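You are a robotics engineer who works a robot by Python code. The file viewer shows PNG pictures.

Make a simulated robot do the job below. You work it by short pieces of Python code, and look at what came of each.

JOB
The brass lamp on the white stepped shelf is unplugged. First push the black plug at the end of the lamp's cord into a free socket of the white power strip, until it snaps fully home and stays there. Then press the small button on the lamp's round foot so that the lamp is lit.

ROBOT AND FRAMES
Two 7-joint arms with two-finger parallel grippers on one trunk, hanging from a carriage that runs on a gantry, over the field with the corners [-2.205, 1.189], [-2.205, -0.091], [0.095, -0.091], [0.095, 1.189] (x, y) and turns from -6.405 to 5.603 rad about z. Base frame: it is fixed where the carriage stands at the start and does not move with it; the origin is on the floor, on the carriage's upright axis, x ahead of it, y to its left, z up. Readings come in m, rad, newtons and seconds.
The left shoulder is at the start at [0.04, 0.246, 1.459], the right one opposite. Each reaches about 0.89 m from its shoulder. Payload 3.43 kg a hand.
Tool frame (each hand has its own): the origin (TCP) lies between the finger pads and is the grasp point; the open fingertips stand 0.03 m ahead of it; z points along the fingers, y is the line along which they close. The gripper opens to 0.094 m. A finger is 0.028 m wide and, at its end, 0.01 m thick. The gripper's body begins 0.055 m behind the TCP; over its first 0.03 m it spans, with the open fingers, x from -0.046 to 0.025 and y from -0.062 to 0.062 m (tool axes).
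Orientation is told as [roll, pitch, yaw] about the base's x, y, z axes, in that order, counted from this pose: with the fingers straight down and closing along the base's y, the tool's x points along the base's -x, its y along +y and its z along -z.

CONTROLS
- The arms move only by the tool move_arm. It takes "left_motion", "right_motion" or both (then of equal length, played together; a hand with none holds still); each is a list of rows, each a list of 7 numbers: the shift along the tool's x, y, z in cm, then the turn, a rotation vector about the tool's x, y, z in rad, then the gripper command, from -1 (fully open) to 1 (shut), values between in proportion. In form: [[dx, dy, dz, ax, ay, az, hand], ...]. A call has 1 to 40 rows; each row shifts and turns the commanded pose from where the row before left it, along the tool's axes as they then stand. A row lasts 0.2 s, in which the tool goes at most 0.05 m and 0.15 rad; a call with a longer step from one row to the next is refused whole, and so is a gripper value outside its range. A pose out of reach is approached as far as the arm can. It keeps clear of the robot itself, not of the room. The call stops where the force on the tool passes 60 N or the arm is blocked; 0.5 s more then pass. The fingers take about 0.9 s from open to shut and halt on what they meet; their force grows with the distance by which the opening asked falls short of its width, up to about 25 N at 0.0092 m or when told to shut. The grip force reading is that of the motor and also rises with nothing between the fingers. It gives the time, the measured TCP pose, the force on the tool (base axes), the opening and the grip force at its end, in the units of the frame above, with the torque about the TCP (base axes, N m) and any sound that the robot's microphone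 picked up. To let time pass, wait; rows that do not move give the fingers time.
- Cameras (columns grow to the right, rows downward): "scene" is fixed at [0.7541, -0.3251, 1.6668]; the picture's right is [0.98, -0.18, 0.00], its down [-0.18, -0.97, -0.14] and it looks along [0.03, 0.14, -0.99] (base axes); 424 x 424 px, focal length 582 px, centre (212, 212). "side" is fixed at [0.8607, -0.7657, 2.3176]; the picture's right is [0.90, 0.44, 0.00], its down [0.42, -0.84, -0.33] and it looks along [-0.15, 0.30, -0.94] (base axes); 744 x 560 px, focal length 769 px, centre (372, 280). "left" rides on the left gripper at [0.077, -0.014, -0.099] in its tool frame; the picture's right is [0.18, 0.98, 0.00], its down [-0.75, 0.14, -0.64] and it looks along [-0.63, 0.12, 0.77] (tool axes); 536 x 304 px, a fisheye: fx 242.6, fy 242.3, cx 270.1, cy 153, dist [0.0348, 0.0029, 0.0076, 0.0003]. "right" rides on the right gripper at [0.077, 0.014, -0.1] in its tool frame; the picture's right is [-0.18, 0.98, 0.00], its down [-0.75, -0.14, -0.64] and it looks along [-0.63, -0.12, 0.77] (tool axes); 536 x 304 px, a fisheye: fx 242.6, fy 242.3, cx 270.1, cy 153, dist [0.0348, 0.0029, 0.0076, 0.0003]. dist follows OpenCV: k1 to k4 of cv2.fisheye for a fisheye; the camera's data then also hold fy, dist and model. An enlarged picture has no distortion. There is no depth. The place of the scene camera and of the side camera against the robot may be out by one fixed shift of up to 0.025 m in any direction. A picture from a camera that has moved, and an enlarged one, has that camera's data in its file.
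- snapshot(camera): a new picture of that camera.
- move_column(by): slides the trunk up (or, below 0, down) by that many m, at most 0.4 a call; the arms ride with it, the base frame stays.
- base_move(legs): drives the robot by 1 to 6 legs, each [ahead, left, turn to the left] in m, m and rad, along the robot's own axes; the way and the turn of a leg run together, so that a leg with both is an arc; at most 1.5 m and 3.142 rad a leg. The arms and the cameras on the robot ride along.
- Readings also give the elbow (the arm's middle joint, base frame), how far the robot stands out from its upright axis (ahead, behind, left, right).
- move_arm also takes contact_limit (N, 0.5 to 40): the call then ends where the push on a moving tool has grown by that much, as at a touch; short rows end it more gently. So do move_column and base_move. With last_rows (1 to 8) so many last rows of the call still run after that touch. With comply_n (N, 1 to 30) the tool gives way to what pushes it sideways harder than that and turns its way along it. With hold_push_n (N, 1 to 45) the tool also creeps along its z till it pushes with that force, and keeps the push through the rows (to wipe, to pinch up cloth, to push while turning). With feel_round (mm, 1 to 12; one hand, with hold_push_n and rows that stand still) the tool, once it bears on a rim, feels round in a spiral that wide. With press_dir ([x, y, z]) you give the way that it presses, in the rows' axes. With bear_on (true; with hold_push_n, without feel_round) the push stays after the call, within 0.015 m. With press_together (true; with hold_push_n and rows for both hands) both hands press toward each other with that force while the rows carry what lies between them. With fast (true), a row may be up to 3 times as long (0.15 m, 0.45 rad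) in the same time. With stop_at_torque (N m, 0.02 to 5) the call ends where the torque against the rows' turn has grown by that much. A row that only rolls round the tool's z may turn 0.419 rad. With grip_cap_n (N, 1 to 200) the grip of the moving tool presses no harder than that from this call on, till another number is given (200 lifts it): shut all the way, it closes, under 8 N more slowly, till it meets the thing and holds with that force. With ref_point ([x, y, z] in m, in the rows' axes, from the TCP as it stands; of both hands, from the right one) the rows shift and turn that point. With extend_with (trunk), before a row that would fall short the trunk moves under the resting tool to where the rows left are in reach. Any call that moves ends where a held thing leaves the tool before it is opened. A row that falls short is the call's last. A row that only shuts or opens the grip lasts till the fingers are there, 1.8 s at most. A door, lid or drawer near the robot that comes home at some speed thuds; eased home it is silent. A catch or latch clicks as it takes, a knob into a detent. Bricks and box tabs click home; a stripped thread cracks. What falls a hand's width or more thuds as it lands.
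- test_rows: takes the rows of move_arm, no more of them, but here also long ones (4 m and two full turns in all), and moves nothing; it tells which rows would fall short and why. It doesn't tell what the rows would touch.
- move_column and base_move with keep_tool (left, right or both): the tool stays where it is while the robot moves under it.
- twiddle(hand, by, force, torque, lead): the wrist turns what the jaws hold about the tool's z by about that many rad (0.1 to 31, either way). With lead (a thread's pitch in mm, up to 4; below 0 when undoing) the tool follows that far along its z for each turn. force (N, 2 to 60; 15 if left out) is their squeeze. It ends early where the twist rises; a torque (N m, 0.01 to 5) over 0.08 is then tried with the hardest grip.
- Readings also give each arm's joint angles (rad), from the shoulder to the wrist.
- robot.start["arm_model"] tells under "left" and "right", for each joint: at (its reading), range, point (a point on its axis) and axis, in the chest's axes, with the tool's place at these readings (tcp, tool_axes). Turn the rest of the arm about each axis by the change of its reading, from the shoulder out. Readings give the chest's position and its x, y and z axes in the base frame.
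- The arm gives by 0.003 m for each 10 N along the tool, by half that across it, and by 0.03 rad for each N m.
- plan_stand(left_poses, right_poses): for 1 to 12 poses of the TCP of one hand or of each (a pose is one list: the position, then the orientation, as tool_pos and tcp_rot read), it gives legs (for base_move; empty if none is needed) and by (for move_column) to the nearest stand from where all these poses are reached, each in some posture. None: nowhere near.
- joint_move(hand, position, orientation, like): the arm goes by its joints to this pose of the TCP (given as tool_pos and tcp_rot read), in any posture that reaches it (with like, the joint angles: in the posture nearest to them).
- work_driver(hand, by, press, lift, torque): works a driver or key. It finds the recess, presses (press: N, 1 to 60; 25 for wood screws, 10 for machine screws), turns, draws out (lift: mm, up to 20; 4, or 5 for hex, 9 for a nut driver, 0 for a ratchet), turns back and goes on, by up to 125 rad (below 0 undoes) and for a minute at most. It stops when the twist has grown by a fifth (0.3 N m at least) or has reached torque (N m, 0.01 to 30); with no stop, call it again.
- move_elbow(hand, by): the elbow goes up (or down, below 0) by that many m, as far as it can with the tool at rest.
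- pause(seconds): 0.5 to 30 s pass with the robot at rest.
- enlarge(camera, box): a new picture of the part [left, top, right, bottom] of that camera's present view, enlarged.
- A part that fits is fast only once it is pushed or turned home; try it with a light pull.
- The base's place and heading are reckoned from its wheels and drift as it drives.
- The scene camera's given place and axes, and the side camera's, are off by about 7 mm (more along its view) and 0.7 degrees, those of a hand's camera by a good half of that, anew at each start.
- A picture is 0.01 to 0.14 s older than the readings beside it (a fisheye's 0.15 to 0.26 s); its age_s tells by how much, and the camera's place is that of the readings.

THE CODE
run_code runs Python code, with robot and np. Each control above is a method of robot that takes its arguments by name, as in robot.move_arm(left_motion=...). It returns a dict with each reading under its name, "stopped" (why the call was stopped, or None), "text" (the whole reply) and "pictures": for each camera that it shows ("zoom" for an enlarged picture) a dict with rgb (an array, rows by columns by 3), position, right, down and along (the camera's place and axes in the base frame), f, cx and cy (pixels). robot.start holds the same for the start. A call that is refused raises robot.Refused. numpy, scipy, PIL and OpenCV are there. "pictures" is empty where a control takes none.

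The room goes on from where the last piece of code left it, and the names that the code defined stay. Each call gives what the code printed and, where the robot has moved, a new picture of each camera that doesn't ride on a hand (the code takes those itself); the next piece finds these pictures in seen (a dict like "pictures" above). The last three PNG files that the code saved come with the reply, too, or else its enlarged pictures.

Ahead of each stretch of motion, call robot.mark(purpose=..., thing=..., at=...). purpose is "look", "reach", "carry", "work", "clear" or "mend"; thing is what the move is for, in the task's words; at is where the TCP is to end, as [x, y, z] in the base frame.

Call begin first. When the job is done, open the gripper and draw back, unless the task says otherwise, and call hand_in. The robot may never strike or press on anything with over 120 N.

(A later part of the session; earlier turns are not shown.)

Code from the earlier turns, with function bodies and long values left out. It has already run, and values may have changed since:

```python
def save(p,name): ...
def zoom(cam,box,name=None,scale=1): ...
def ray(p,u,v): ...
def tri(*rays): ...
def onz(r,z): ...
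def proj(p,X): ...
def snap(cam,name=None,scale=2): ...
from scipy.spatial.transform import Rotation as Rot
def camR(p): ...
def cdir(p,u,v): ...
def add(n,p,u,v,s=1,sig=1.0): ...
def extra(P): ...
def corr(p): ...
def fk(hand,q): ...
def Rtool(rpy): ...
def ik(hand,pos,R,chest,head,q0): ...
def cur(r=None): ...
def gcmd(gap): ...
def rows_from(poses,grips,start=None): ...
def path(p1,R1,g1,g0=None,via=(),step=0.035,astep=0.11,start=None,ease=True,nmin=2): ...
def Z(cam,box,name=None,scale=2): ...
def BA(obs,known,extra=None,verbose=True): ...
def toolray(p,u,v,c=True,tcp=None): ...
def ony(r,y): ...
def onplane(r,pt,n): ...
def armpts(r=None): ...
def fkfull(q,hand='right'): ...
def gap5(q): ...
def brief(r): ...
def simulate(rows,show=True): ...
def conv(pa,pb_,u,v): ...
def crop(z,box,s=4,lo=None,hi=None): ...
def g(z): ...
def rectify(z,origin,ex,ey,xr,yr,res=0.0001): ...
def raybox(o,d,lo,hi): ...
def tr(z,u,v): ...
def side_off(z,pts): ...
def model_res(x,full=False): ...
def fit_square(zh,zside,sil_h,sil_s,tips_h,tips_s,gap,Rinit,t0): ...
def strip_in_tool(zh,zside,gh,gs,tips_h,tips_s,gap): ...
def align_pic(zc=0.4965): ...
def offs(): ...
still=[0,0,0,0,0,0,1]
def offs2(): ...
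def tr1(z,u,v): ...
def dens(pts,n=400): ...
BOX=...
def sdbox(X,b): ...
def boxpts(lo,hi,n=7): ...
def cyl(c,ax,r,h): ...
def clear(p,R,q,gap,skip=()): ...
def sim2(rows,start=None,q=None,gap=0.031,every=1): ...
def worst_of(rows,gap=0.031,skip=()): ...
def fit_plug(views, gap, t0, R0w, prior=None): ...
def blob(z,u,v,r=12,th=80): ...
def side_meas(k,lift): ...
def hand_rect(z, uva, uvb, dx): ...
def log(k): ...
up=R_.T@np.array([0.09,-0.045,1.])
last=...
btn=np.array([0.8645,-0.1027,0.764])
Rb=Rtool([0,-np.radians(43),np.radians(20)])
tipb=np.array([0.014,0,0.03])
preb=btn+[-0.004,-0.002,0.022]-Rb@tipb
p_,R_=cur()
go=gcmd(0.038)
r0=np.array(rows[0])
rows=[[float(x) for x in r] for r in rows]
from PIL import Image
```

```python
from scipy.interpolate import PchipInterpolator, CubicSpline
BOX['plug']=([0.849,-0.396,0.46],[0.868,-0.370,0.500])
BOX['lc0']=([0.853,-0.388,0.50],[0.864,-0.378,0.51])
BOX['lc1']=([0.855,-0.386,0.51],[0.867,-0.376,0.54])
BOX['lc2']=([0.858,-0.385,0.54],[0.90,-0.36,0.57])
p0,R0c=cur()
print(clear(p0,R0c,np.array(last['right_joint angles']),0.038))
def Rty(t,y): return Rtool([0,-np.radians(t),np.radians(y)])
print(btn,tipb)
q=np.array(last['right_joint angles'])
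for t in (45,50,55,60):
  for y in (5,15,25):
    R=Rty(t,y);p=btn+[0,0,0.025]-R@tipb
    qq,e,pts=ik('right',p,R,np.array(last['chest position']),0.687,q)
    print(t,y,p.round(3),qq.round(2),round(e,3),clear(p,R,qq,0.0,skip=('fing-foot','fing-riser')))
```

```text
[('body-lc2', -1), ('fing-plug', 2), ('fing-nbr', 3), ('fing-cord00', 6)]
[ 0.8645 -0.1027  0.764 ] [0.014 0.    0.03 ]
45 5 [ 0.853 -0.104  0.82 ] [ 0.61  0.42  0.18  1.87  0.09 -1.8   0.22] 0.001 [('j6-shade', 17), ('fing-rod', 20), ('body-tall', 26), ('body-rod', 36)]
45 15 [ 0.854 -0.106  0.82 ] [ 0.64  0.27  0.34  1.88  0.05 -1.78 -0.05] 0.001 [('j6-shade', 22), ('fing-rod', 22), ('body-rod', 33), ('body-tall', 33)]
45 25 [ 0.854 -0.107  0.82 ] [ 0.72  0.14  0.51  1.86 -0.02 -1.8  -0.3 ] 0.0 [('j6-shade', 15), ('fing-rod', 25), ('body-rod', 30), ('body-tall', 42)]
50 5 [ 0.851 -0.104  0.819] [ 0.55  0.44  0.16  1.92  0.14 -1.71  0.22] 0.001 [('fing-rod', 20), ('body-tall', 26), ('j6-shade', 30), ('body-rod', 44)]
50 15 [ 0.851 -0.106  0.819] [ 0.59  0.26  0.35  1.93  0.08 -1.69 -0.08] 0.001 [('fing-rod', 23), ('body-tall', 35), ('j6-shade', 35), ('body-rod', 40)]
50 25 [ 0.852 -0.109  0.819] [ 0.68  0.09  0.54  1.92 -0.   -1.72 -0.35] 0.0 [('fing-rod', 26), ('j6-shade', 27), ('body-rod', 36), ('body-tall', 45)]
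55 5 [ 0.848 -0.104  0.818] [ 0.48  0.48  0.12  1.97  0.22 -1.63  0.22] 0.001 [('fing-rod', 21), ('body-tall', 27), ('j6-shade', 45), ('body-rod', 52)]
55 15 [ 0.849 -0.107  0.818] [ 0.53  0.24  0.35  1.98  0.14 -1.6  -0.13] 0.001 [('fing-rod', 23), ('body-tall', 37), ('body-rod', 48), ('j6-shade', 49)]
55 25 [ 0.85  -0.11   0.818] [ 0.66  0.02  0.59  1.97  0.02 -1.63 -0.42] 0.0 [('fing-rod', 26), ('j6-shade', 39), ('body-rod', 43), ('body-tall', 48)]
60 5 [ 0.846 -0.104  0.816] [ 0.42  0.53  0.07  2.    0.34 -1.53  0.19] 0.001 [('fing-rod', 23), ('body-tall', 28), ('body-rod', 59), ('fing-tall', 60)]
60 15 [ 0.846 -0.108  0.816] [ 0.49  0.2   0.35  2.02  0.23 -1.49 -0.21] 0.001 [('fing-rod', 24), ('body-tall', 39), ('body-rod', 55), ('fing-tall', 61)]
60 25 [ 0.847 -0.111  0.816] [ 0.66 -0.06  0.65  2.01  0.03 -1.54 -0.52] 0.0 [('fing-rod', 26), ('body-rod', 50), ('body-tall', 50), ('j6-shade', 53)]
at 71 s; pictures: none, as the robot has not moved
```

```python
Rb=Rty(50,18);preb=btn+[0,0,0.02]-Rb@tipb
def spline_rows(K,steps):
    K=np.array(K,float);d=np.r_[0,np.cumsum(np.linalg.norm(np.diff(K[:,:3],axis=0),axis=1))]
    cs=CubicSpline(d,K[:,:3],bc_type='natural');pc=PchipInterpolator(d,K[:,3:])
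    s=np.cumsum(steps);s=s/s[-1]*d[-1]
    poses=[(cs(u),Rty(*pc(u)[:2])) for u in s]
    return rows_from(poses,[gcmd(pc(u)[2]) for u in s]),d[-1]
def mk():
    p0,_=cur();rr=np.degrees(last['right_tcp_rot'])
    K=[[*p0,-rr[1],rr[2],0.038],
     [0.830,-0.3935,0.521,35,23.5,0.038],
     [0.803,-0.396,0.531,41,19,0.038],
     [0.772,-0.365,0.572,52,14,0.03],
     [0.752,-0.28,0.70,60,14,0.01],
     [0.768,-0.18,0.815,58,16,0.0],
     [0.815,-0.125,0.833,53,18,0.0],
     [*preb,50,18,0.0]]
    return spline_rows(K,[0.6,1.0,1.3,1.6,2.0,2.6,3.2]+[3.8]*9+[3.2,2.6,2.0,1.4,0.8])
rows,L=mk();print(L,len(rows),max(np.linalg.norm(r[:3]) for r in rows),max(np.linalg.norm(r[3:6]) for r in rows))
_=sim2(rows,gap=0.0)
print(robot.test_rows(right_motion=rows)['text'])
```

```text
0.5413136967420543 21 3.8416525323577058 0.10307046498671613
[ 0.848 -0.387  0.516] el [ 0.47 -0.21  0.64] q [ 0.17  1.37  1.47 -0.15 -1.5 ] 0.0 [('body-lc2', 2), ('fing-plug', 2), ('fing-nbr', 3), ('fing-cord00', 6)]
[ 0.839 -0.391  0.519] el [ 0.47 -0.2   0.64] q [ 0.15  1.4   1.51 -0.16 -1.51] 0.0 [('fing-nbr', 2), ('fing-plug', 2), ('fing-cord00', 7), ('fing-cord01', 9)]
[ 0.827 -0.394  0.522] el [ 0.47 -0.19  0.63] q [ 0.12  1.44  1.56 -0.17 -1.52] 0.0 [('fing-nbr', 3), ('fing-plug', 6), ('fing-lc0', 12), ('fing-cord00', 13)]
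[ 0.813 -0.397  0.527] el [ 0.46 -0.17  0.64] q [ 0.07  1.52  1.65 -0.2  -1.51] 0.0 [('fing-nbr', 10), ('fing-plug', 14), ('fing-cord00', 15), ('fing-lc0', 17)]
[ 0.797 -0.394  0.535] el [ 0.47 -0.14  0.65] q [ 0.01  1.63  1.74 -0.23 -1.5 ] 0.0 [('j6-desk', 26), ('fing-nbr', 29), ('fing-lc1', 29), ('fing-lc0', 29)]
[ 0.782 -0.382  0.551] el [ 0.47 -0.1   0.68] q [-0.06  1.76  1.86 -0.28 -1.49] 0.0 [('j6-desk', 38), ('fing-lc1', 38), ('fing-lc2', 41), ('fing-lc0', 47)]
[ 0.771 -0.362  0.575] el [ 0.48 -0.07  0.71] q [-0.12  1.86  1.97 -0.32 -1.49] 0.0 [('fing-lc2', 49), ('j6-desk', 52), ('fing-lc1', 54), ('fing-lc0', 70)]
[ 0.762 -0.34   0.605] el [ 0.48 -0.04  0.74] q [-0.17  1.89  2.07 -0.34 -1.51] 0.0 [('j6-desk', 63), ('fing-lc2', 65), ('fing-riser', 76), ('fing-lc1', 81)]
[ 0.757 -0.321  0.634] el [ 0.48 -0.02  0.76] q [-0.23  1.88  2.16 -0.34 -1.53] 0.0 [('fing-riser', 60), ('j6-desk', 80), ('body-riser', 89), ('fing-lc2', 89)]
[ 0.754 -0.302  0.665] el [ 0.46 -0.01  0.77] q [-0.3   1.82  2.23 -0.34 -1.53] 0.0 [('fing-riser', 44), ('body-riser', 78), ('j6-desk', 97), ('body-books', 107)]
[ 0.752 -0.283  0.695] el [ 0.44 -0.    0.75] q [-0.36  1.68  2.29 -0.35 -1.54] 0.0 [('fing-riser', 30), ('body-riser', 72), ('fing-foot', 91), ('body-books', 98)]
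[ 0.751 -0.263  0.726] el [ 0.42 -0.01  0.72] q [-0.39  1.49  2.33 -0.39 -1.56] 0.0 [('fing-riser', 19), ('fing-foot', 70), ('body-riser', 80), ('fing-books', 82)]
[ 0.75  -0.241  0.756] el [ 0.4  -0.03  0.69] q [-0.37  1.3   2.36 -0.45 -1.6 ] 0.0 [('fing-riser', 21), ('fing-foot', 59), ('fing-books', 69), ('body-riser', 92)]
[ 0.754 -0.217  0.784] el [ 0.4  -0.05  0.67] q [-0.31  1.13  2.36 -0.51 -1.66] 0.0 [('fing-riser', 30), ('fing-foot', 54), ('fing-books', 69), ('body-riser', 102)]
[ 0.763 -0.19   0.808] el [ 0.42 -0.07  0.66] q [-0.22  0.97  2.33 -0.56 -1.71] 0.0 [('fing-riser', 46), ('fing-foot', 55), ('fing-books', 81), ('fing-rod', 104)]
[ 0.78  -0.161  0.826] el [ 0.44 -0.09  0.66] q [-0.13  0.83  2.25 -0.58 -1.74] 0.0 [('fing-foot', 52), ('fing-riser', 62), ('fing-rod', 81), ('j6-shade', 85)]
[ 0.8   -0.138  0.834] el [ 0.46 -0.11  0.66] q [-0.05  0.73  2.15 -0.58 -1.77] 0.0 [('fing-foot', 49), ('j6-shade', 55), ('fing-rod', 61), ('fing-riser', 69)]
[ 0.818 -0.123  0.832] el [ 0.47 -0.12  0.66] q [ 0.01  0.67  2.06 -0.57 -1.76] 0.0 [('j6-shade', 36), ('fing-rod', 42), ('fing-foot', 44), ('body-tall', 58)]
[ 0.834 -0.114  0.825] el [ 0.48 -0.13  0.66] q [ 0.05  0.64  1.99 -0.57 -1.74] 0.0 [('fing-rod', 30), ('j6-shade', 33), ('fing-foot', 36), ('body-tall', 47)]
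[ 0.845 -0.11   0.818] el [ 0.48 -0.14  0.67] q [ 0.08  0.62  1.94 -0.56 -1.71] 0.0 [('fing-rod', 25), ('fing-foot', 29), ('j6-shade', 36), ('body-tall', 41)]
[ 0.851 -0.107  0.814] el [ 0.49 -0.14  0.67] q [ 0.1   0.6   1.91 -0.56 -1.7 ] 0.0 [('fing-rod', 24), ('fing-foot', 25), ('j6-shade', 38), ('body-tall', 38)]
every row is in reach
at 71 s; pictures: scene, side
```

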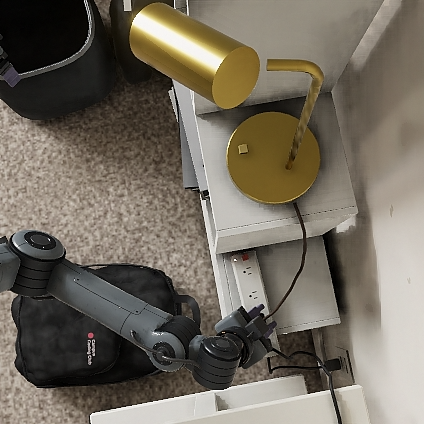

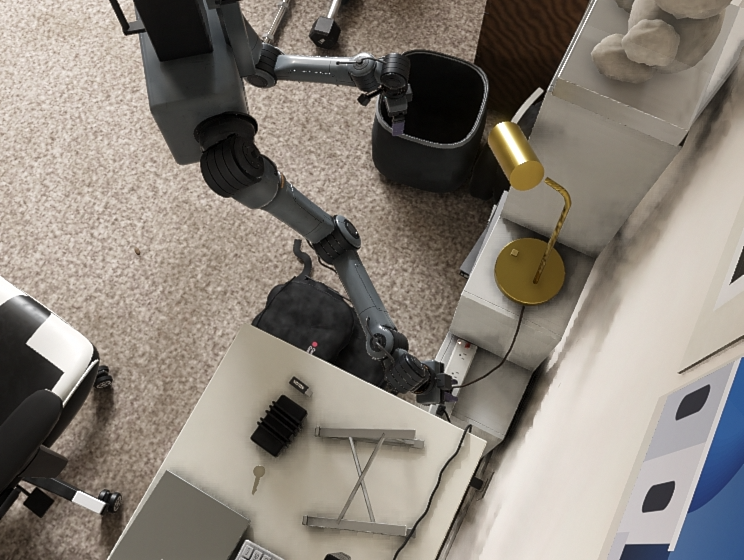

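```python
robot.mark(purpose="clear",thing="black plug",at=[0.813,-0.397,0.527])
g=gcmd(0.038)
last=robot.move_arm(right_motion=[[0,0,0,0,0,0,g]]*2)
brief(last)
z=Z('right',[140,40,380,200],'/tmp/rel.png')
```

```text
stopped None
t: 71.8
right_tool_pos: [0.8532, -0.385, 0.5153]
right_tcp_rot: [-0.001, -0.582, 0.439]
right_contact_force: [0.4, -0.1, 1.1]
right_mean force: [-0.21, 0.02, -0.61]
right_wrist_torque: [0.01, 0.01, -0.02]
right_finger_gap: 0.0372
right_grasp_force: 0.1
right_joint angles: [0.567, 0.187, 1.354, 1.442, -0.148, -1.489, -0.995]
right_elbow: [0.4747, -0.2089, 0.6401]
robot x, y, heading: [0.0873, -0.0844, 0.687]
chest position: [0.088, -0.0875, 0.9099]
at 72 s; pictures: scene, side, rel.png
```

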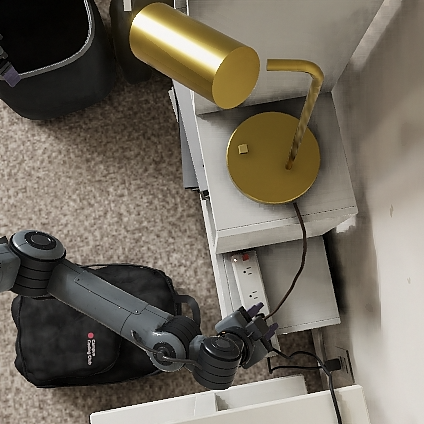

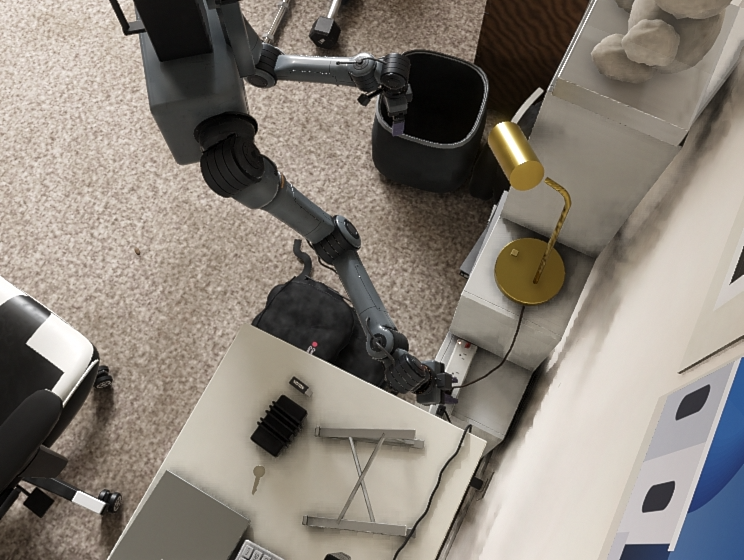

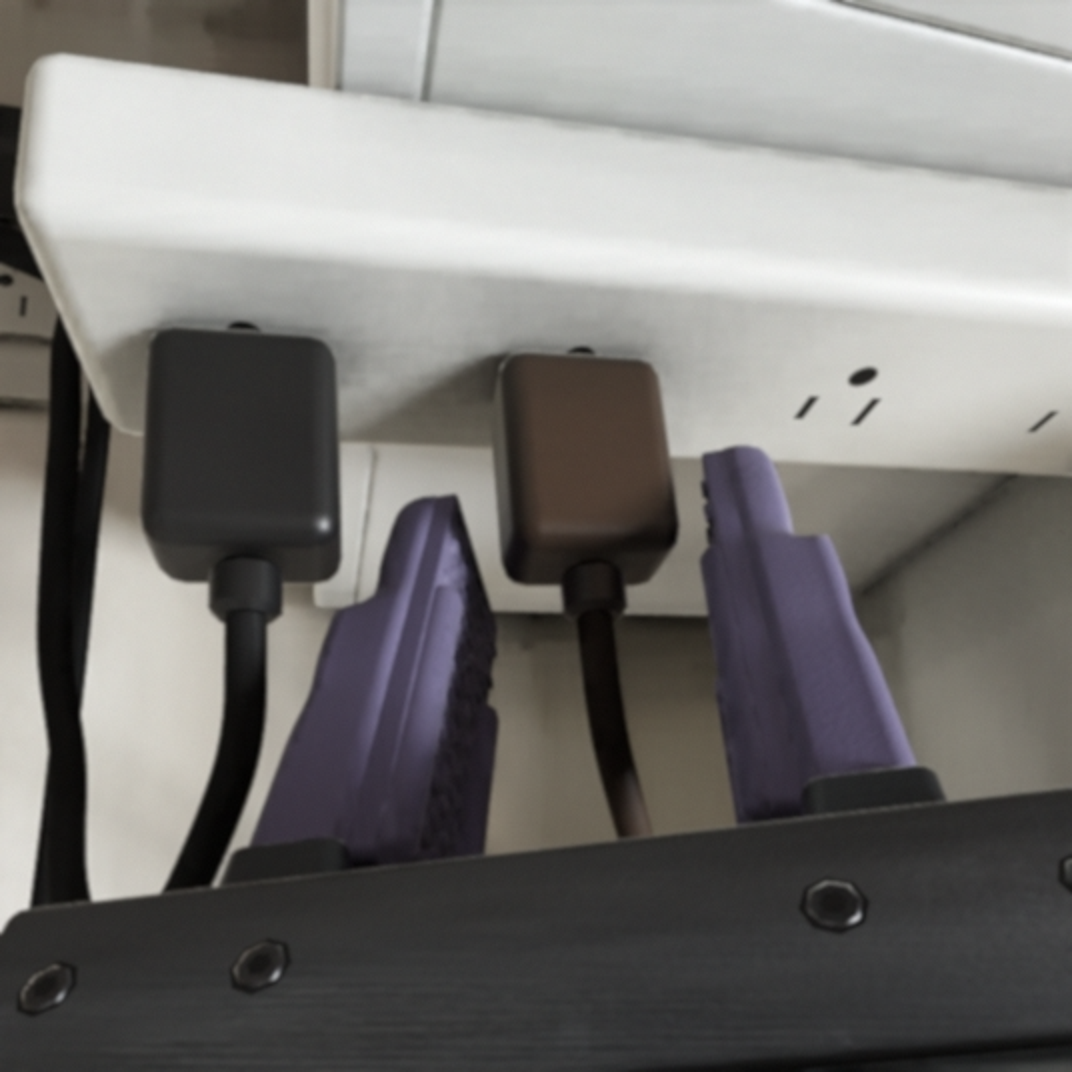

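```python
def mk():
    p0,_=cur();rr=np.degrees(last['right_tcp_rot'])
    K=[[*p0,-rr[1],rr[2],0.038],
     [0.831,-0.3925,0.525,35.5,23.0,0.038],
     [0.803,-0.393,0.537,42,19,0.038],
     [0.772,-0.363,0.577,52,14,0.03],
     [0.748,-0.28,0.70,58,14,0.01],
     [0.764,-0.18,0.815,57,16,0.0],
     [0.815,-0.125,0.833,53,18,0.0],
     [*preb,50,18,0.0]]
    return spline_rows(K,[0.7,1.1,1.4,1.7,1.5,2.4,3.2]+[3.8]*9+[3.2,2.6,2.0,1.4,0.8])
rows,L=mk()
(pe,Re),_=sim2(rows[:4],gap=0.0)
w=worst_of(rows[:4],gap=0.0);print(w)
plan_poses=[];p,R=cur()
for r in rows:
    p=p+R@np.array(r[:3])/100;R=R@Rot.from_rotvec(r[3:6]).as_matrix();plan_poses.append((p,R))
plan_g=[r[6] for r in rows]
if w[1]>=1:
    robot.mark(purpose="clear",thing="black plug",at=[float(x) for x in pe])
    last=robot.move_arm(right_motion=rows[:4],contact_limit=5)
    brief(last)
    z=Z('right',[140,40,380,200],'/tmp/rel.png')
```

```text
[ 0.847 -0.387  0.518] el [ 0.47 -0.21  0.64] q [ 0.17  1.37  1.47 -0.15 -1.5 ] 0.0 [('fing-plug', 3), ('body-lc2', 3), ('fing-nbr', 3), ('fing-cord00', 6)]
[ 0.838 -0.391  0.522] el [ 0.47 -0.2   0.64] q [ 0.15  1.4   1.52 -0.16 -1.51] 0.0 [('fing-nbr', 2), ('fing-plug', 3), ('fing-cord00', 9), ('fing-cord01', 9)]
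[ 0.826 -0.393  0.527] el [ 0.47 -0.18  0.64] q [ 0.11  1.45  1.59 -0.17 -1.52] 0.0 [('fing-nbr', 4), ('fing-plug', 9), ('fing-lc0', 12), ('fing-cord00', 14)]
[ 0.811 -0.394  0.533] el [ 0.47 -0.16  0.64] q [ 0.05  1.55  1.68 -0.2  -1.51] 0.0 [('fing-nbr', 17), ('fing-lc0', 18), ('fing-lc1', 18), ('fing-plug', 19)]
('fing-nbr', 2)
stopped None
t: 74.2
right_tool_pos: [0.8104, -0.394, 0.5319]
right_tcp_rot: [-0.004, -0.703, 0.352]
right_contact_force: [-1.0, 0.0, 0.8]
right_wrist_torque: [0.05, 0.02, 0.0]
right_finger_gap: 0.0372
right_grasp_force: 0.1
right_joint angles: [0.658, 0.052, 1.557, 1.677, -0.215, -1.51, -1.08]
right_elbow: [0.4631, -0.1596, 0.6432]
robot x, y, heading: [0.0873, -0.0844, 0.687]
chest position: [0.0881, -0.0874, 0.9099]
at 74 s; pictures: scene, side, rel.png
```

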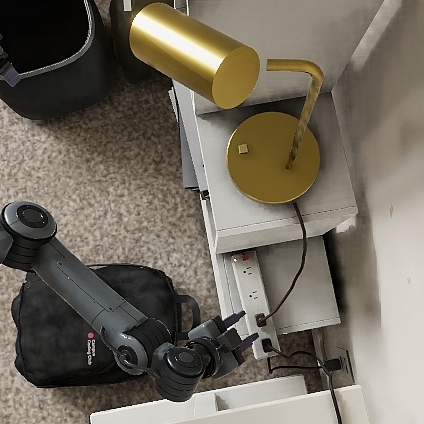

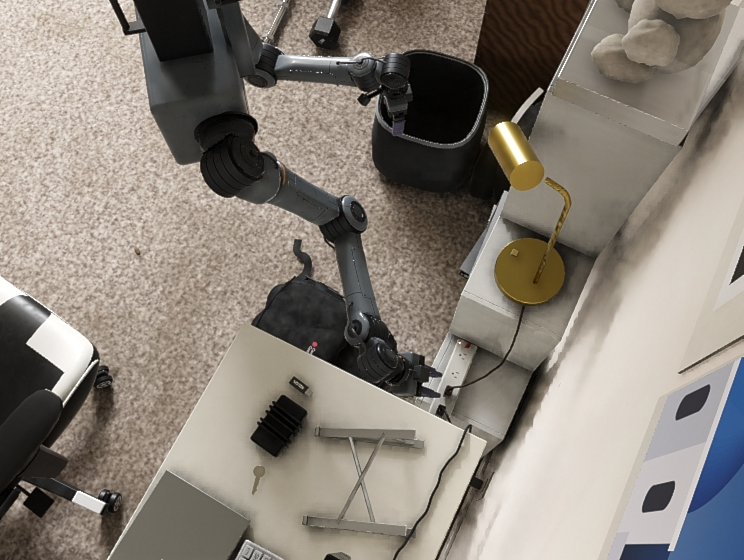

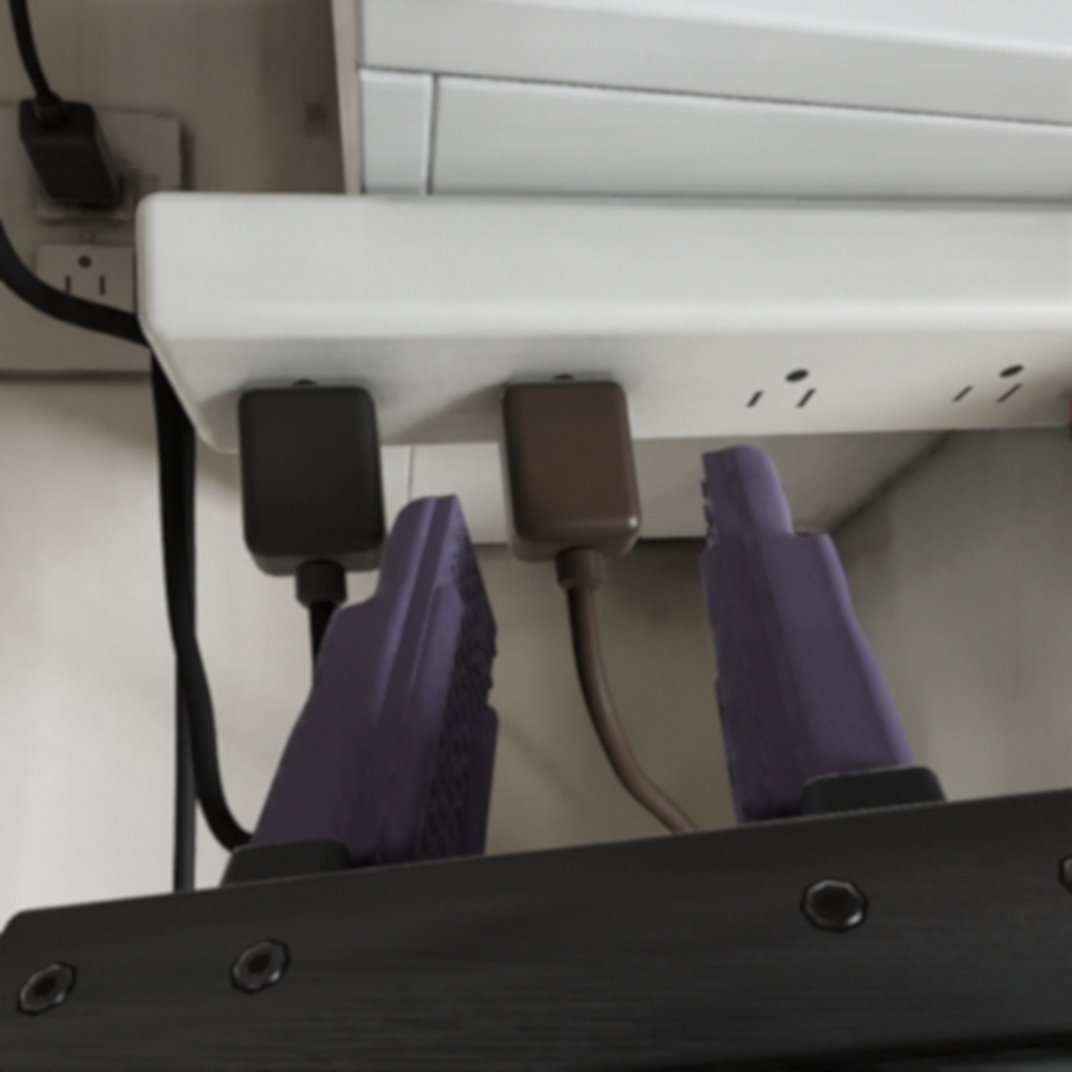

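```python
ref_off={c:snap(c) for c in ('scene','side')}
rows=rows_from(plan_poses[4:],plan_g[4:])
_=sim2(rows,gap=0.0)
w=worst_of(rows,gap=0.015);print(w)
t=robot.test_rows(right_motion=rows)['text'];print(t)
if w[1]>=12 and 'every row' in t:
    robot.mark(purpose="reach",thing="small button on the lamp's round foot",at=[float(x) for x in preb])
    last=robot.move_arm(right_motion=rows+[still])
    brief(last)
    zb_r=Z('right',[190,70,350,190],'/tmp/b_r.png')
    zb_s=Z('scene',[200,110,290,200],'/tmp/b_s.png')
    zb_d=Z('side',[465,205,565,305],'/tmp/b_d.png',scale=1)
```

```text
[ 0.799 -0.392  0.54 ] el [ 0.47 -0.14  0.65] q [ 0.01  1.63  1.75 -0.24 -1.51] 0.0 [('j6-desk', 25), ('fing-lc1', 25), ('fing-lc0', 29), ('fing-nbr', 31)]
[ 0.784 -0.382  0.554] el [ 0.47 -0.1   0.68] q [-0.06  1.75  1.86 -0.28 -1.5 ] 0.0 [('fing-lc1', 35), ('j6-desk', 36), ('fing-lc2', 38), ('fing-lc0', 47)]
[ 0.772 -0.363  0.578] el [ 0.48 -0.07  0.71] q [-0.12  1.84  1.97 -0.32 -1.49] 0.0 [('fing-lc2', 48), ('j6-desk', 49), ('fing-lc1', 54), ('fing-lc0', 71)]
[ 0.762 -0.341  0.607] el [ 0.48 -0.05  0.73] q [-0.18  1.85  2.08 -0.33 -1.52] 0.0 [('j6-desk', 61), ('fing-lc2', 66), ('fing-riser', 76), ('fing-lc1', 82)]
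[ 0.755 -0.321  0.636] el [ 0.47 -0.03  0.74] q [-0.25  1.82  2.17 -0.32 -1.54] 0.0 [('fing-riser', 60), ('j6-desk', 79), ('body-riser', 89), ('fing-lc2', 91)]
[ 0.751 -0.302  0.666] el [ 0.45 -0.01  0.74] q [-0.31  1.74  2.24 -0.32 -1.55] 0.0 [('fing-riser', 45), ('body-riser', 79), ('j6-desk', 96), ('body-books', 107)]
[ 0.748 -0.282  0.697] el [ 0.43 -0.01  0.73] q [-0.36  1.59  2.3  -0.34 -1.56] 0.0 [('fing-riser', 32), ('body-riser', 74), ('fing-foot', 92), ('fing-books', 97)]
[ 0.746 -0.261  0.728] el [ 0.41 -0.02  0.7 ] q [-0.38  1.42  2.35 -0.39 -1.6 ] 0.0 [('fing-riser', 24), ('fing-foot', 73), ('fing-books', 81), ('body-riser', 83)]
[ 0.745 -0.239  0.758] el [ 0.4  -0.03  0.68] q [-0.35  1.25  2.37 -0.46 -1.64] 0.0 [('fing-riser', 25), ('fing-foot', 64), ('fing-books', 68), ('body-riser', 96)]
[ 0.749 -0.215  0.785] el [ 0.41 -0.05  0.67] q [-0.29  1.09  2.37 -0.52 -1.7 ] 0.0 [('fing-riser', 35), ('fing-foot', 58), ('fing-books', 69), ('body-riser', 106)]
[ 0.759 -0.188  0.809] el [ 0.42 -0.07  0.66] q [-0.22  0.95  2.33 -0.56 -1.74] 0.0 [('fing-riser', 48), ('fing-foot', 59), ('fing-books', 82), ('fing-rod', 107)]
[ 0.778 -0.16   0.827] el [ 0.44 -0.09  0.66] q [-0.12  0.82  2.25 -0.58 -1.77] 0.0 [('fing-foot', 54), ('fing-riser', 63), ('fing-rod', 83), ('j6-shade', 84)]
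[ 0.799 -0.137  0.834] el [ 0.46 -0.11  0.66] q [-0.05  0.73  2.15 -0.58 -1.78] 0.0 [('fing-foot', 49), ('j6-shade', 55), ('fing-rod', 61), ('fing-riser', 69)]
[ 0.818 -0.123  0.832] el [ 0.47 -0.12  0.66] q [ 0.01  0.67  2.06 -0.58 -1.76] 0.0 [('j6-shade', 36), ('fing-rod', 43), ('fing-foot', 44), ('body-tall', 58)]
[ 0.834 -0.115  0.825] el [ 0.48 -0.13  0.66] q [ 0.05  0.64  1.99 -0.57 -1.73] 0.0 [('fing-rod', 30), ('j6-shade', 34), ('fing-foot', 36), ('body-tall', 47)]
[ 0.845 -0.11   0.818] el [ 0.48 -0.14  0.67] q [ 0.08  0.62  1.94 -0.57 -1.71] 0.0 [('fing-rod', 25), ('fing-foot', 29), ('j6-shade', 36), ('body-tall', 41)]
[ 0.851 -0.107  0.814] el [ 0.49 -0.14  0.67] q [ 0.1   0.61  1.91 -0.56 -1.7 ] 0.0 [('fing-rod', 24), ('fing-foot', 25), ('j6-shade', 38), ('body-tall', 38)]
('fing-rod', 16)
right hand would fall short: row 12 (row 12: the arm would meet the robot's body; short by 0.008 m and 0.0 rad; another posture of the arm reaches the last pose; with extend_with the robot looks for a place from which the rows are in reach)
at 74 s; pictures: scene, side
```

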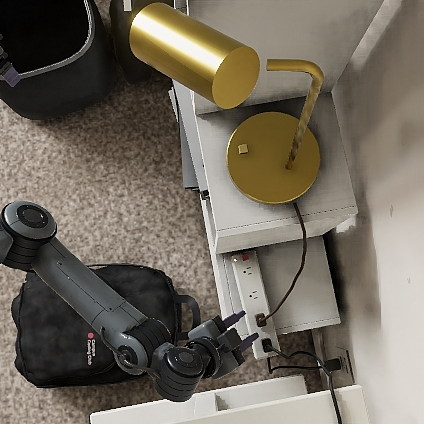

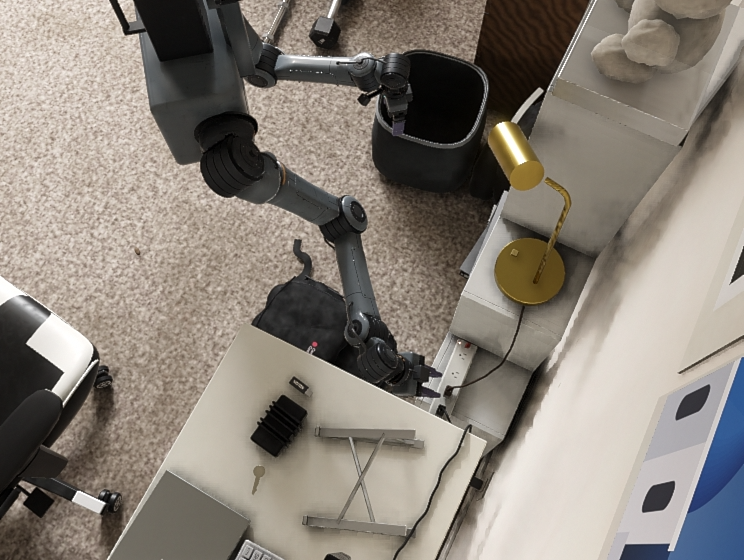

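```python
Rb=Rty(53,18);preb=btn+[0,0,0.02]-Rb@tipb
p0,_=cur();rr=np.degrees(last['right_tcp_rot'])
K=[[*p0,-rr[1],rr[2],0.038],
 [0.786,-0.372,0.567,49,15,0.032],
 [0.772,-0.325,0.66,59,12,0.016],
 [0.775,-0.275,0.76,62,13,0.004],
 [0.795,-0.195,0.822,60,16,0.0],
 [0.828,-0.13,0.828,56,18,0.0],
 [*preb,53,18,0.0]]
rows,L=spline_rows(K,[1.2,2.2,3.0]+[3.8]*8+[3.3,2.7,2.1,1.4,0.8])
print(L,len(rows),max(np.linalg.norm(r[:3]) for r in rows),max(np.linalg.norm(r[3:6]) for r in rows))
_=sim2(rows,gap=0.0)
w=worst_of(rows,gap=0.012);print(w)
t=robot.test_rows(right_motion=rows)['text'];print(t)
if w[1]>=12 and 'every row' in t:
    robot.mark(purpose="reach",thing="small button on the lamp's round foot",at=[float(x) for x in preb])
    last=robot.move_arm(right_motion=rows+[still])
    brief(last)
    zb_r=Z('right',[190,70,350,190],'/tmp/b_r.png')
    zb_s=Z('scene',[200,110,290,200],'/tmp/b_s.png')
    zb_d=Z('side',[465,205,565,305],'/tmp/b_d.png',scale=1)
```

```text
0.4759591429728382 16 3.9642357457870627 0.08545461038428398
[ 0.804 -0.388  0.54 ] el [ 0.47 -0.14  0.65] q [ 0.01  1.61  1.74 -0.23 -1.5 ] 0.0 [('fing-lc1', 19), ('fing-lc0', 24), ('fing-lc2', 25), ('j6-desk', 26)]
[ 0.792 -0.378  0.557] el [ 0.47 -0.11  0.67] q [-0.05  1.69  1.84 -0.26 -1.49] 0.0 [('fing-lc1', 28), ('fing-lc2', 30), ('j6-desk', 34), ('fing-lc0', 43)]
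[ 0.78  -0.364  0.58 ] el [ 0.48 -0.08  0.7 ] q [-0.11  1.77  1.95 -0.29 -1.49] 0.0 [('fing-lc2', 40), ('j6-desk', 42), ('fing-lc1', 49), ('fing-lc0', 66)]
[ 0.774 -0.347  0.614] el [ 0.48 -0.05  0.73] q [-0.17  1.82  2.06 -0.31 -1.5 ] 0.0 [('j6-desk', 57), ('fing-lc2', 60), ('fing-lc1', 75), ('body-desk', 79)]
[ 0.772 -0.33   0.649] el [ 0.48 -0.03  0.75] q [-0.22  1.79  2.14 -0.31 -1.5 ] 0.0 [('fing-riser', 69), ('j6-desk', 74), ('body-riser', 81), ('fing-lc2', 83)]
[ 0.772 -0.314  0.685] el [ 0.46 -0.02  0.74] q [-0.26  1.69  2.2  -0.3  -1.52] 0.0 [('fing-riser', 56), ('body-riser', 73), ('j6-desk', 88), ('body-desk', 104)]
[ 0.772 -0.299  0.72 ] el [ 0.45 -0.02  0.73] q [-0.29  1.56  2.25 -0.3  -1.55] 0.0 [('fing-riser', 42), ('body-riser', 72), ('fing-foot', 85), ('j6-desk', 108)]
[ 0.774 -0.28   0.753] el [ 0.44 -0.03  0.71] q [-0.29  1.4   2.28 -0.32 -1.58] 0.0 [('fing-riser', 27), ('fing-foot', 67), ('body-riser', 82), ('fing-books', 105)]
[ 0.778 -0.255  0.782] el [ 0.43 -0.05  0.69] q [-0.26  1.21  2.29 -0.34 -1.61] 0.0 [('fing-riser', 21), ('fing-foot', 49), ('body-riser', 88), ('fing-books', 96)]
[ 0.785 -0.226  0.806] el [ 0.43 -0.07  0.67] q [-0.19  1.04  2.27 -0.37 -1.64] 0.0 [('fing-foot', 41), ('fing-riser', 43), ('fing-books', 93), ('body-riser', 94)]
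[ 0.796 -0.192  0.823] el [ 0.44 -0.1   0.65] q [-0.11  0.88  2.23 -0.38 -1.66] 0.0 [('fing-foot', 41), ('fing-riser', 60), ('fing-rod', 72), ('j6-shade', 83)]
[ 0.809 -0.16   0.831] el [ 0.45 -0.12  0.65] q [-0.04  0.75  2.16 -0.38 -1.67] 0.0 [('fing-foot', 45), ('fing-rod', 51), ('j6-shade', 66), ('fing-riser', 67)]
[ 0.823 -0.137  0.83 ] el [ 0.46 -0.13  0.65] q [ 0.02  0.66  2.09 -0.37 -1.67] 0.0 [('fing-rod', 37), ('fing-foot', 43), ('j6-shade', 53), ('fing-riser', 66)]
[ 0.835 -0.121  0.824] el [ 0.47 -0.15  0.65] q [ 0.07  0.6   2.03 -0.36 -1.65] 0.0 [('fing-rod', 26), ('fing-foot', 36), ('j6-shade', 49), ('body-tall', 55)]
[ 0.844 -0.112  0.817] el [ 0.47 -0.15  0.65] q [ 0.1   0.57  1.98 -0.35 -1.64] 0.0 [('fing-rod', 23), ('fing-foot', 29), ('body-tall', 45), ('j6-shade', 48)]
[ 0.85  -0.108  0.813] el [ 0.48 -0.16  0.65] q [ 0.11  0.55  1.96 -0.35 -1.63] 0.0 [('fing-rod', 24), ('fing-foot', 25), ('body-tall', 39), ('body-rod', 43)]
('fing-rod', 18)
every row is in reach
stopped None
t: 78.0
right_tool_pos: [0.8523, -0.1092, 0.8138]
right_tcp_rot: [0.008, -0.922, 0.304]
right_contact_force: [-0.7, 0.1, 0.3]
right_wrist_torque: [0.03, 0.01, -0.04]
right_finger_gap: 0.0002
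right_grasp_force: 19.5
right_joint angles: [0.611, 0.127, 0.527, 1.95, -0.276, -1.635, 0.042]
right_elbow: [0.4806, -0.1628, 0.6507]
robot x, y, heading: [0.0873, -0.0844, 0.687]
chest position: [0.0881, -0.0876, 0.9103]
at 78 s; pictures: scene, side, b_r.png, b_s.png, b_d.png
```

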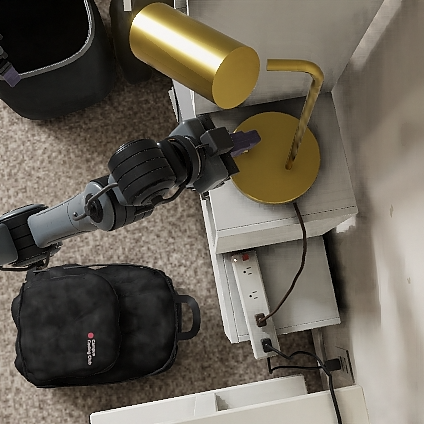

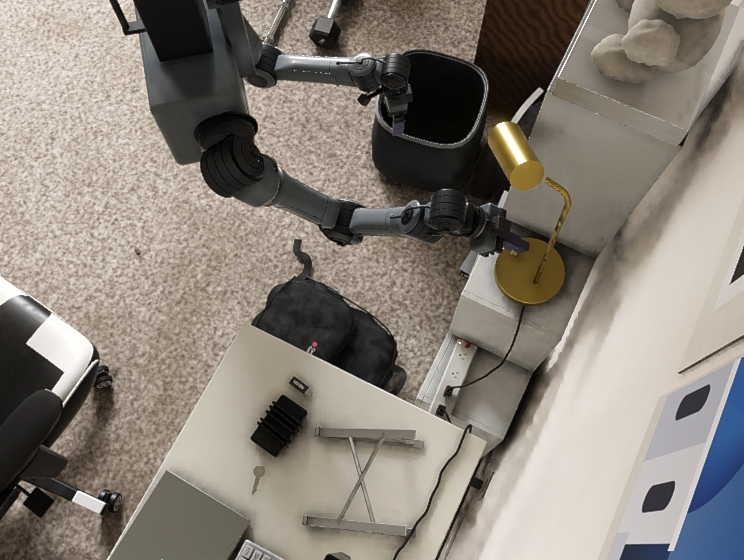

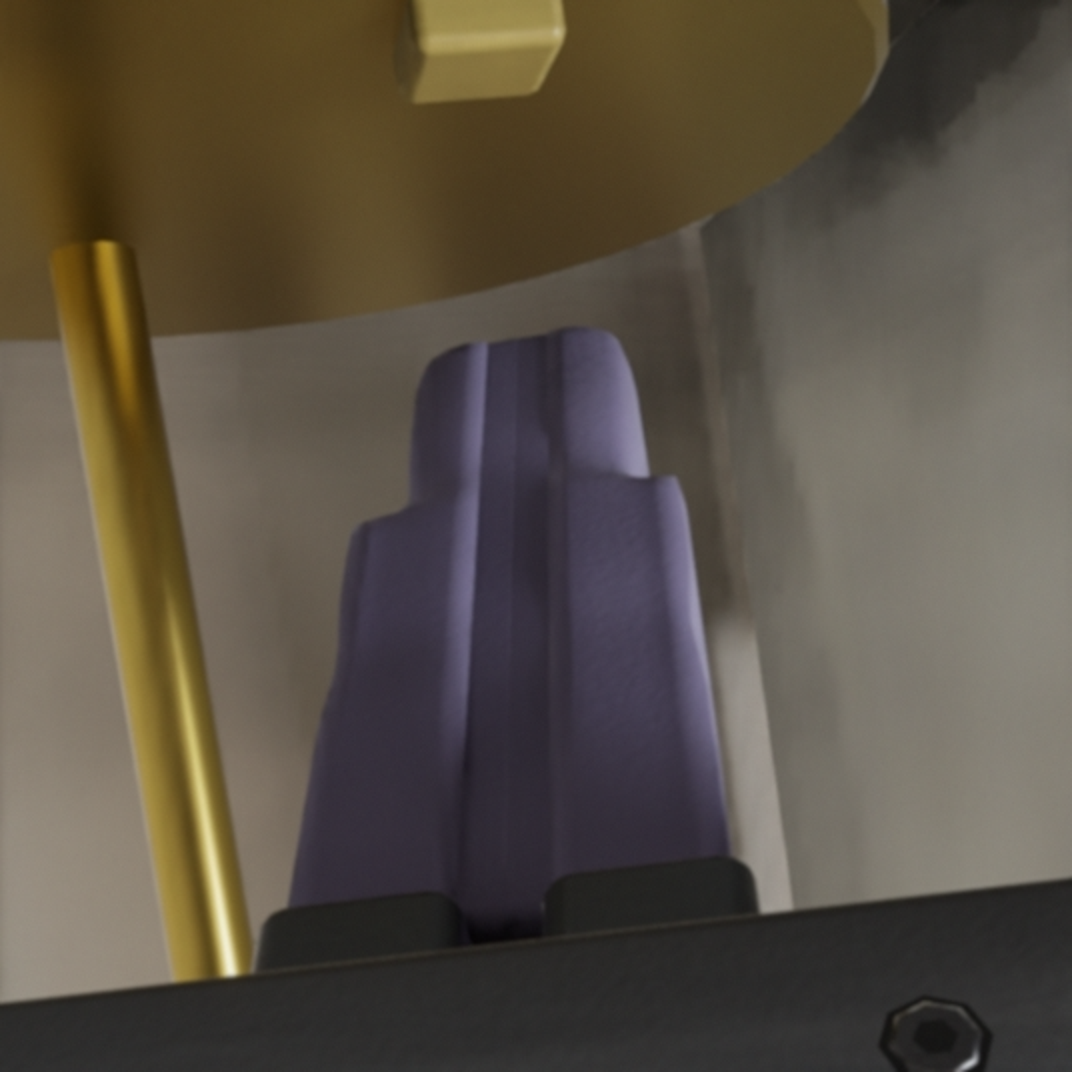

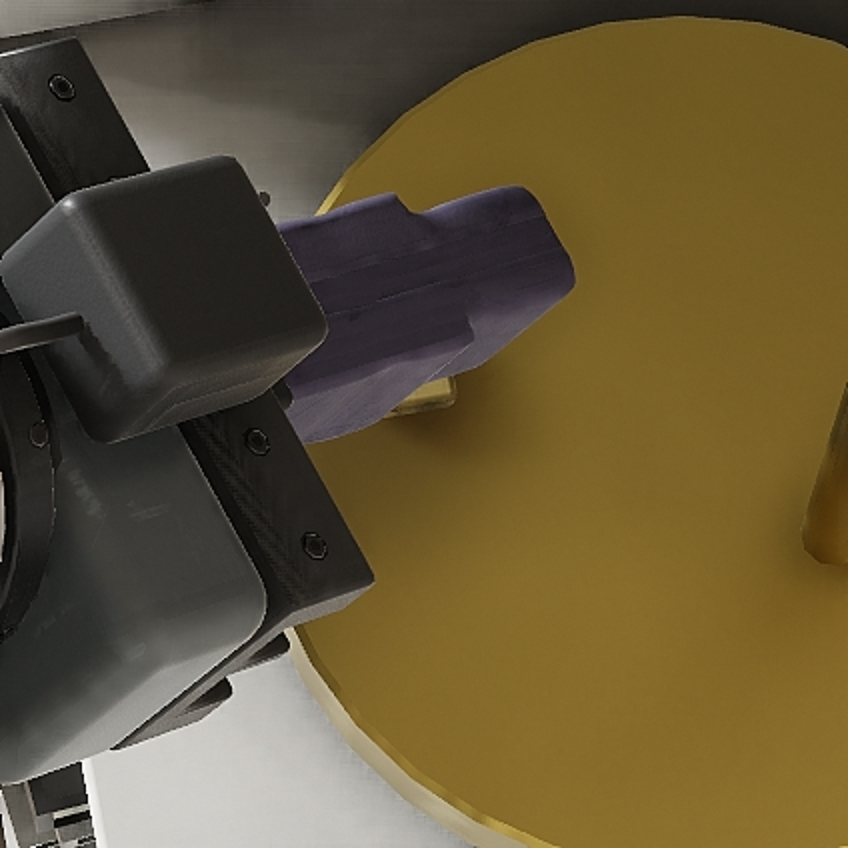

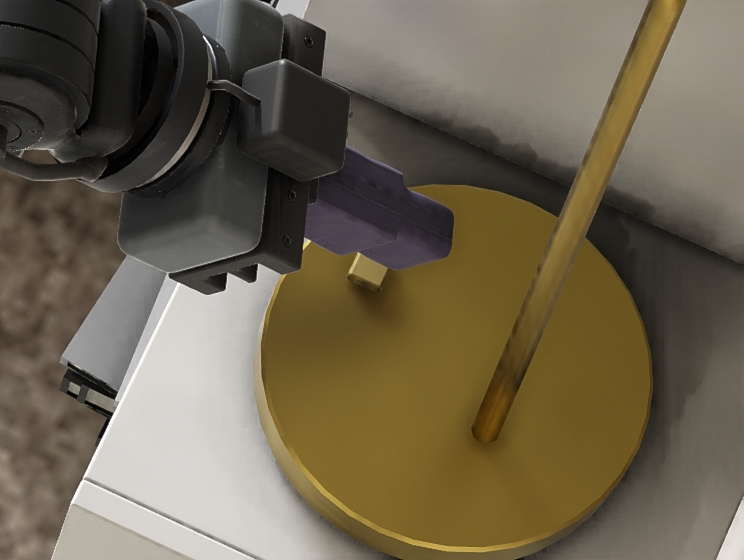

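```python
zb_r2=Z('right',[190,30,350,190],'/tmp/b_r2.png')
from PIL import ImageDraw
p,R=cur()
tip=p+R@tipb;print('tip',tip)
for nm,z,sc in (('r',zb_r2,2),('d',zb_d,2),('s',zb_s,2)):
    im=Image.fromarray(np.asarray(z['rgb']).astype('uint8'));im=im.resize((im.width*sc,im.height*sc),Image.BICUBIC);d=ImageDraw.Draw(im)
    cz=corr(z)
    for X,col in [(btn,'red'),(tip,'lime'),(p+R@[0.014,0.01,0.03],'cyan'),(p+R@[0.014,-0.01,0.03],'cyan'),(p+R@[-0.014,0.01,0.03],'blue'),(p+R@[-0.014,-0.01,0.03],'blue')]:
        u=np.array(proj(cz,X))[:2]*sc;d.ellipse([u[0]-4,u[1]-4,u[0]+4,u[1]+4],outline=col,width=2)
    im.save(f'/tmp/ov_{nm}.png')
```

```text
tip [ 0.867  -0.1043  0.7845]
at 78 s; pictures: ov_r.png, ov_d.png, ov_s.png
```

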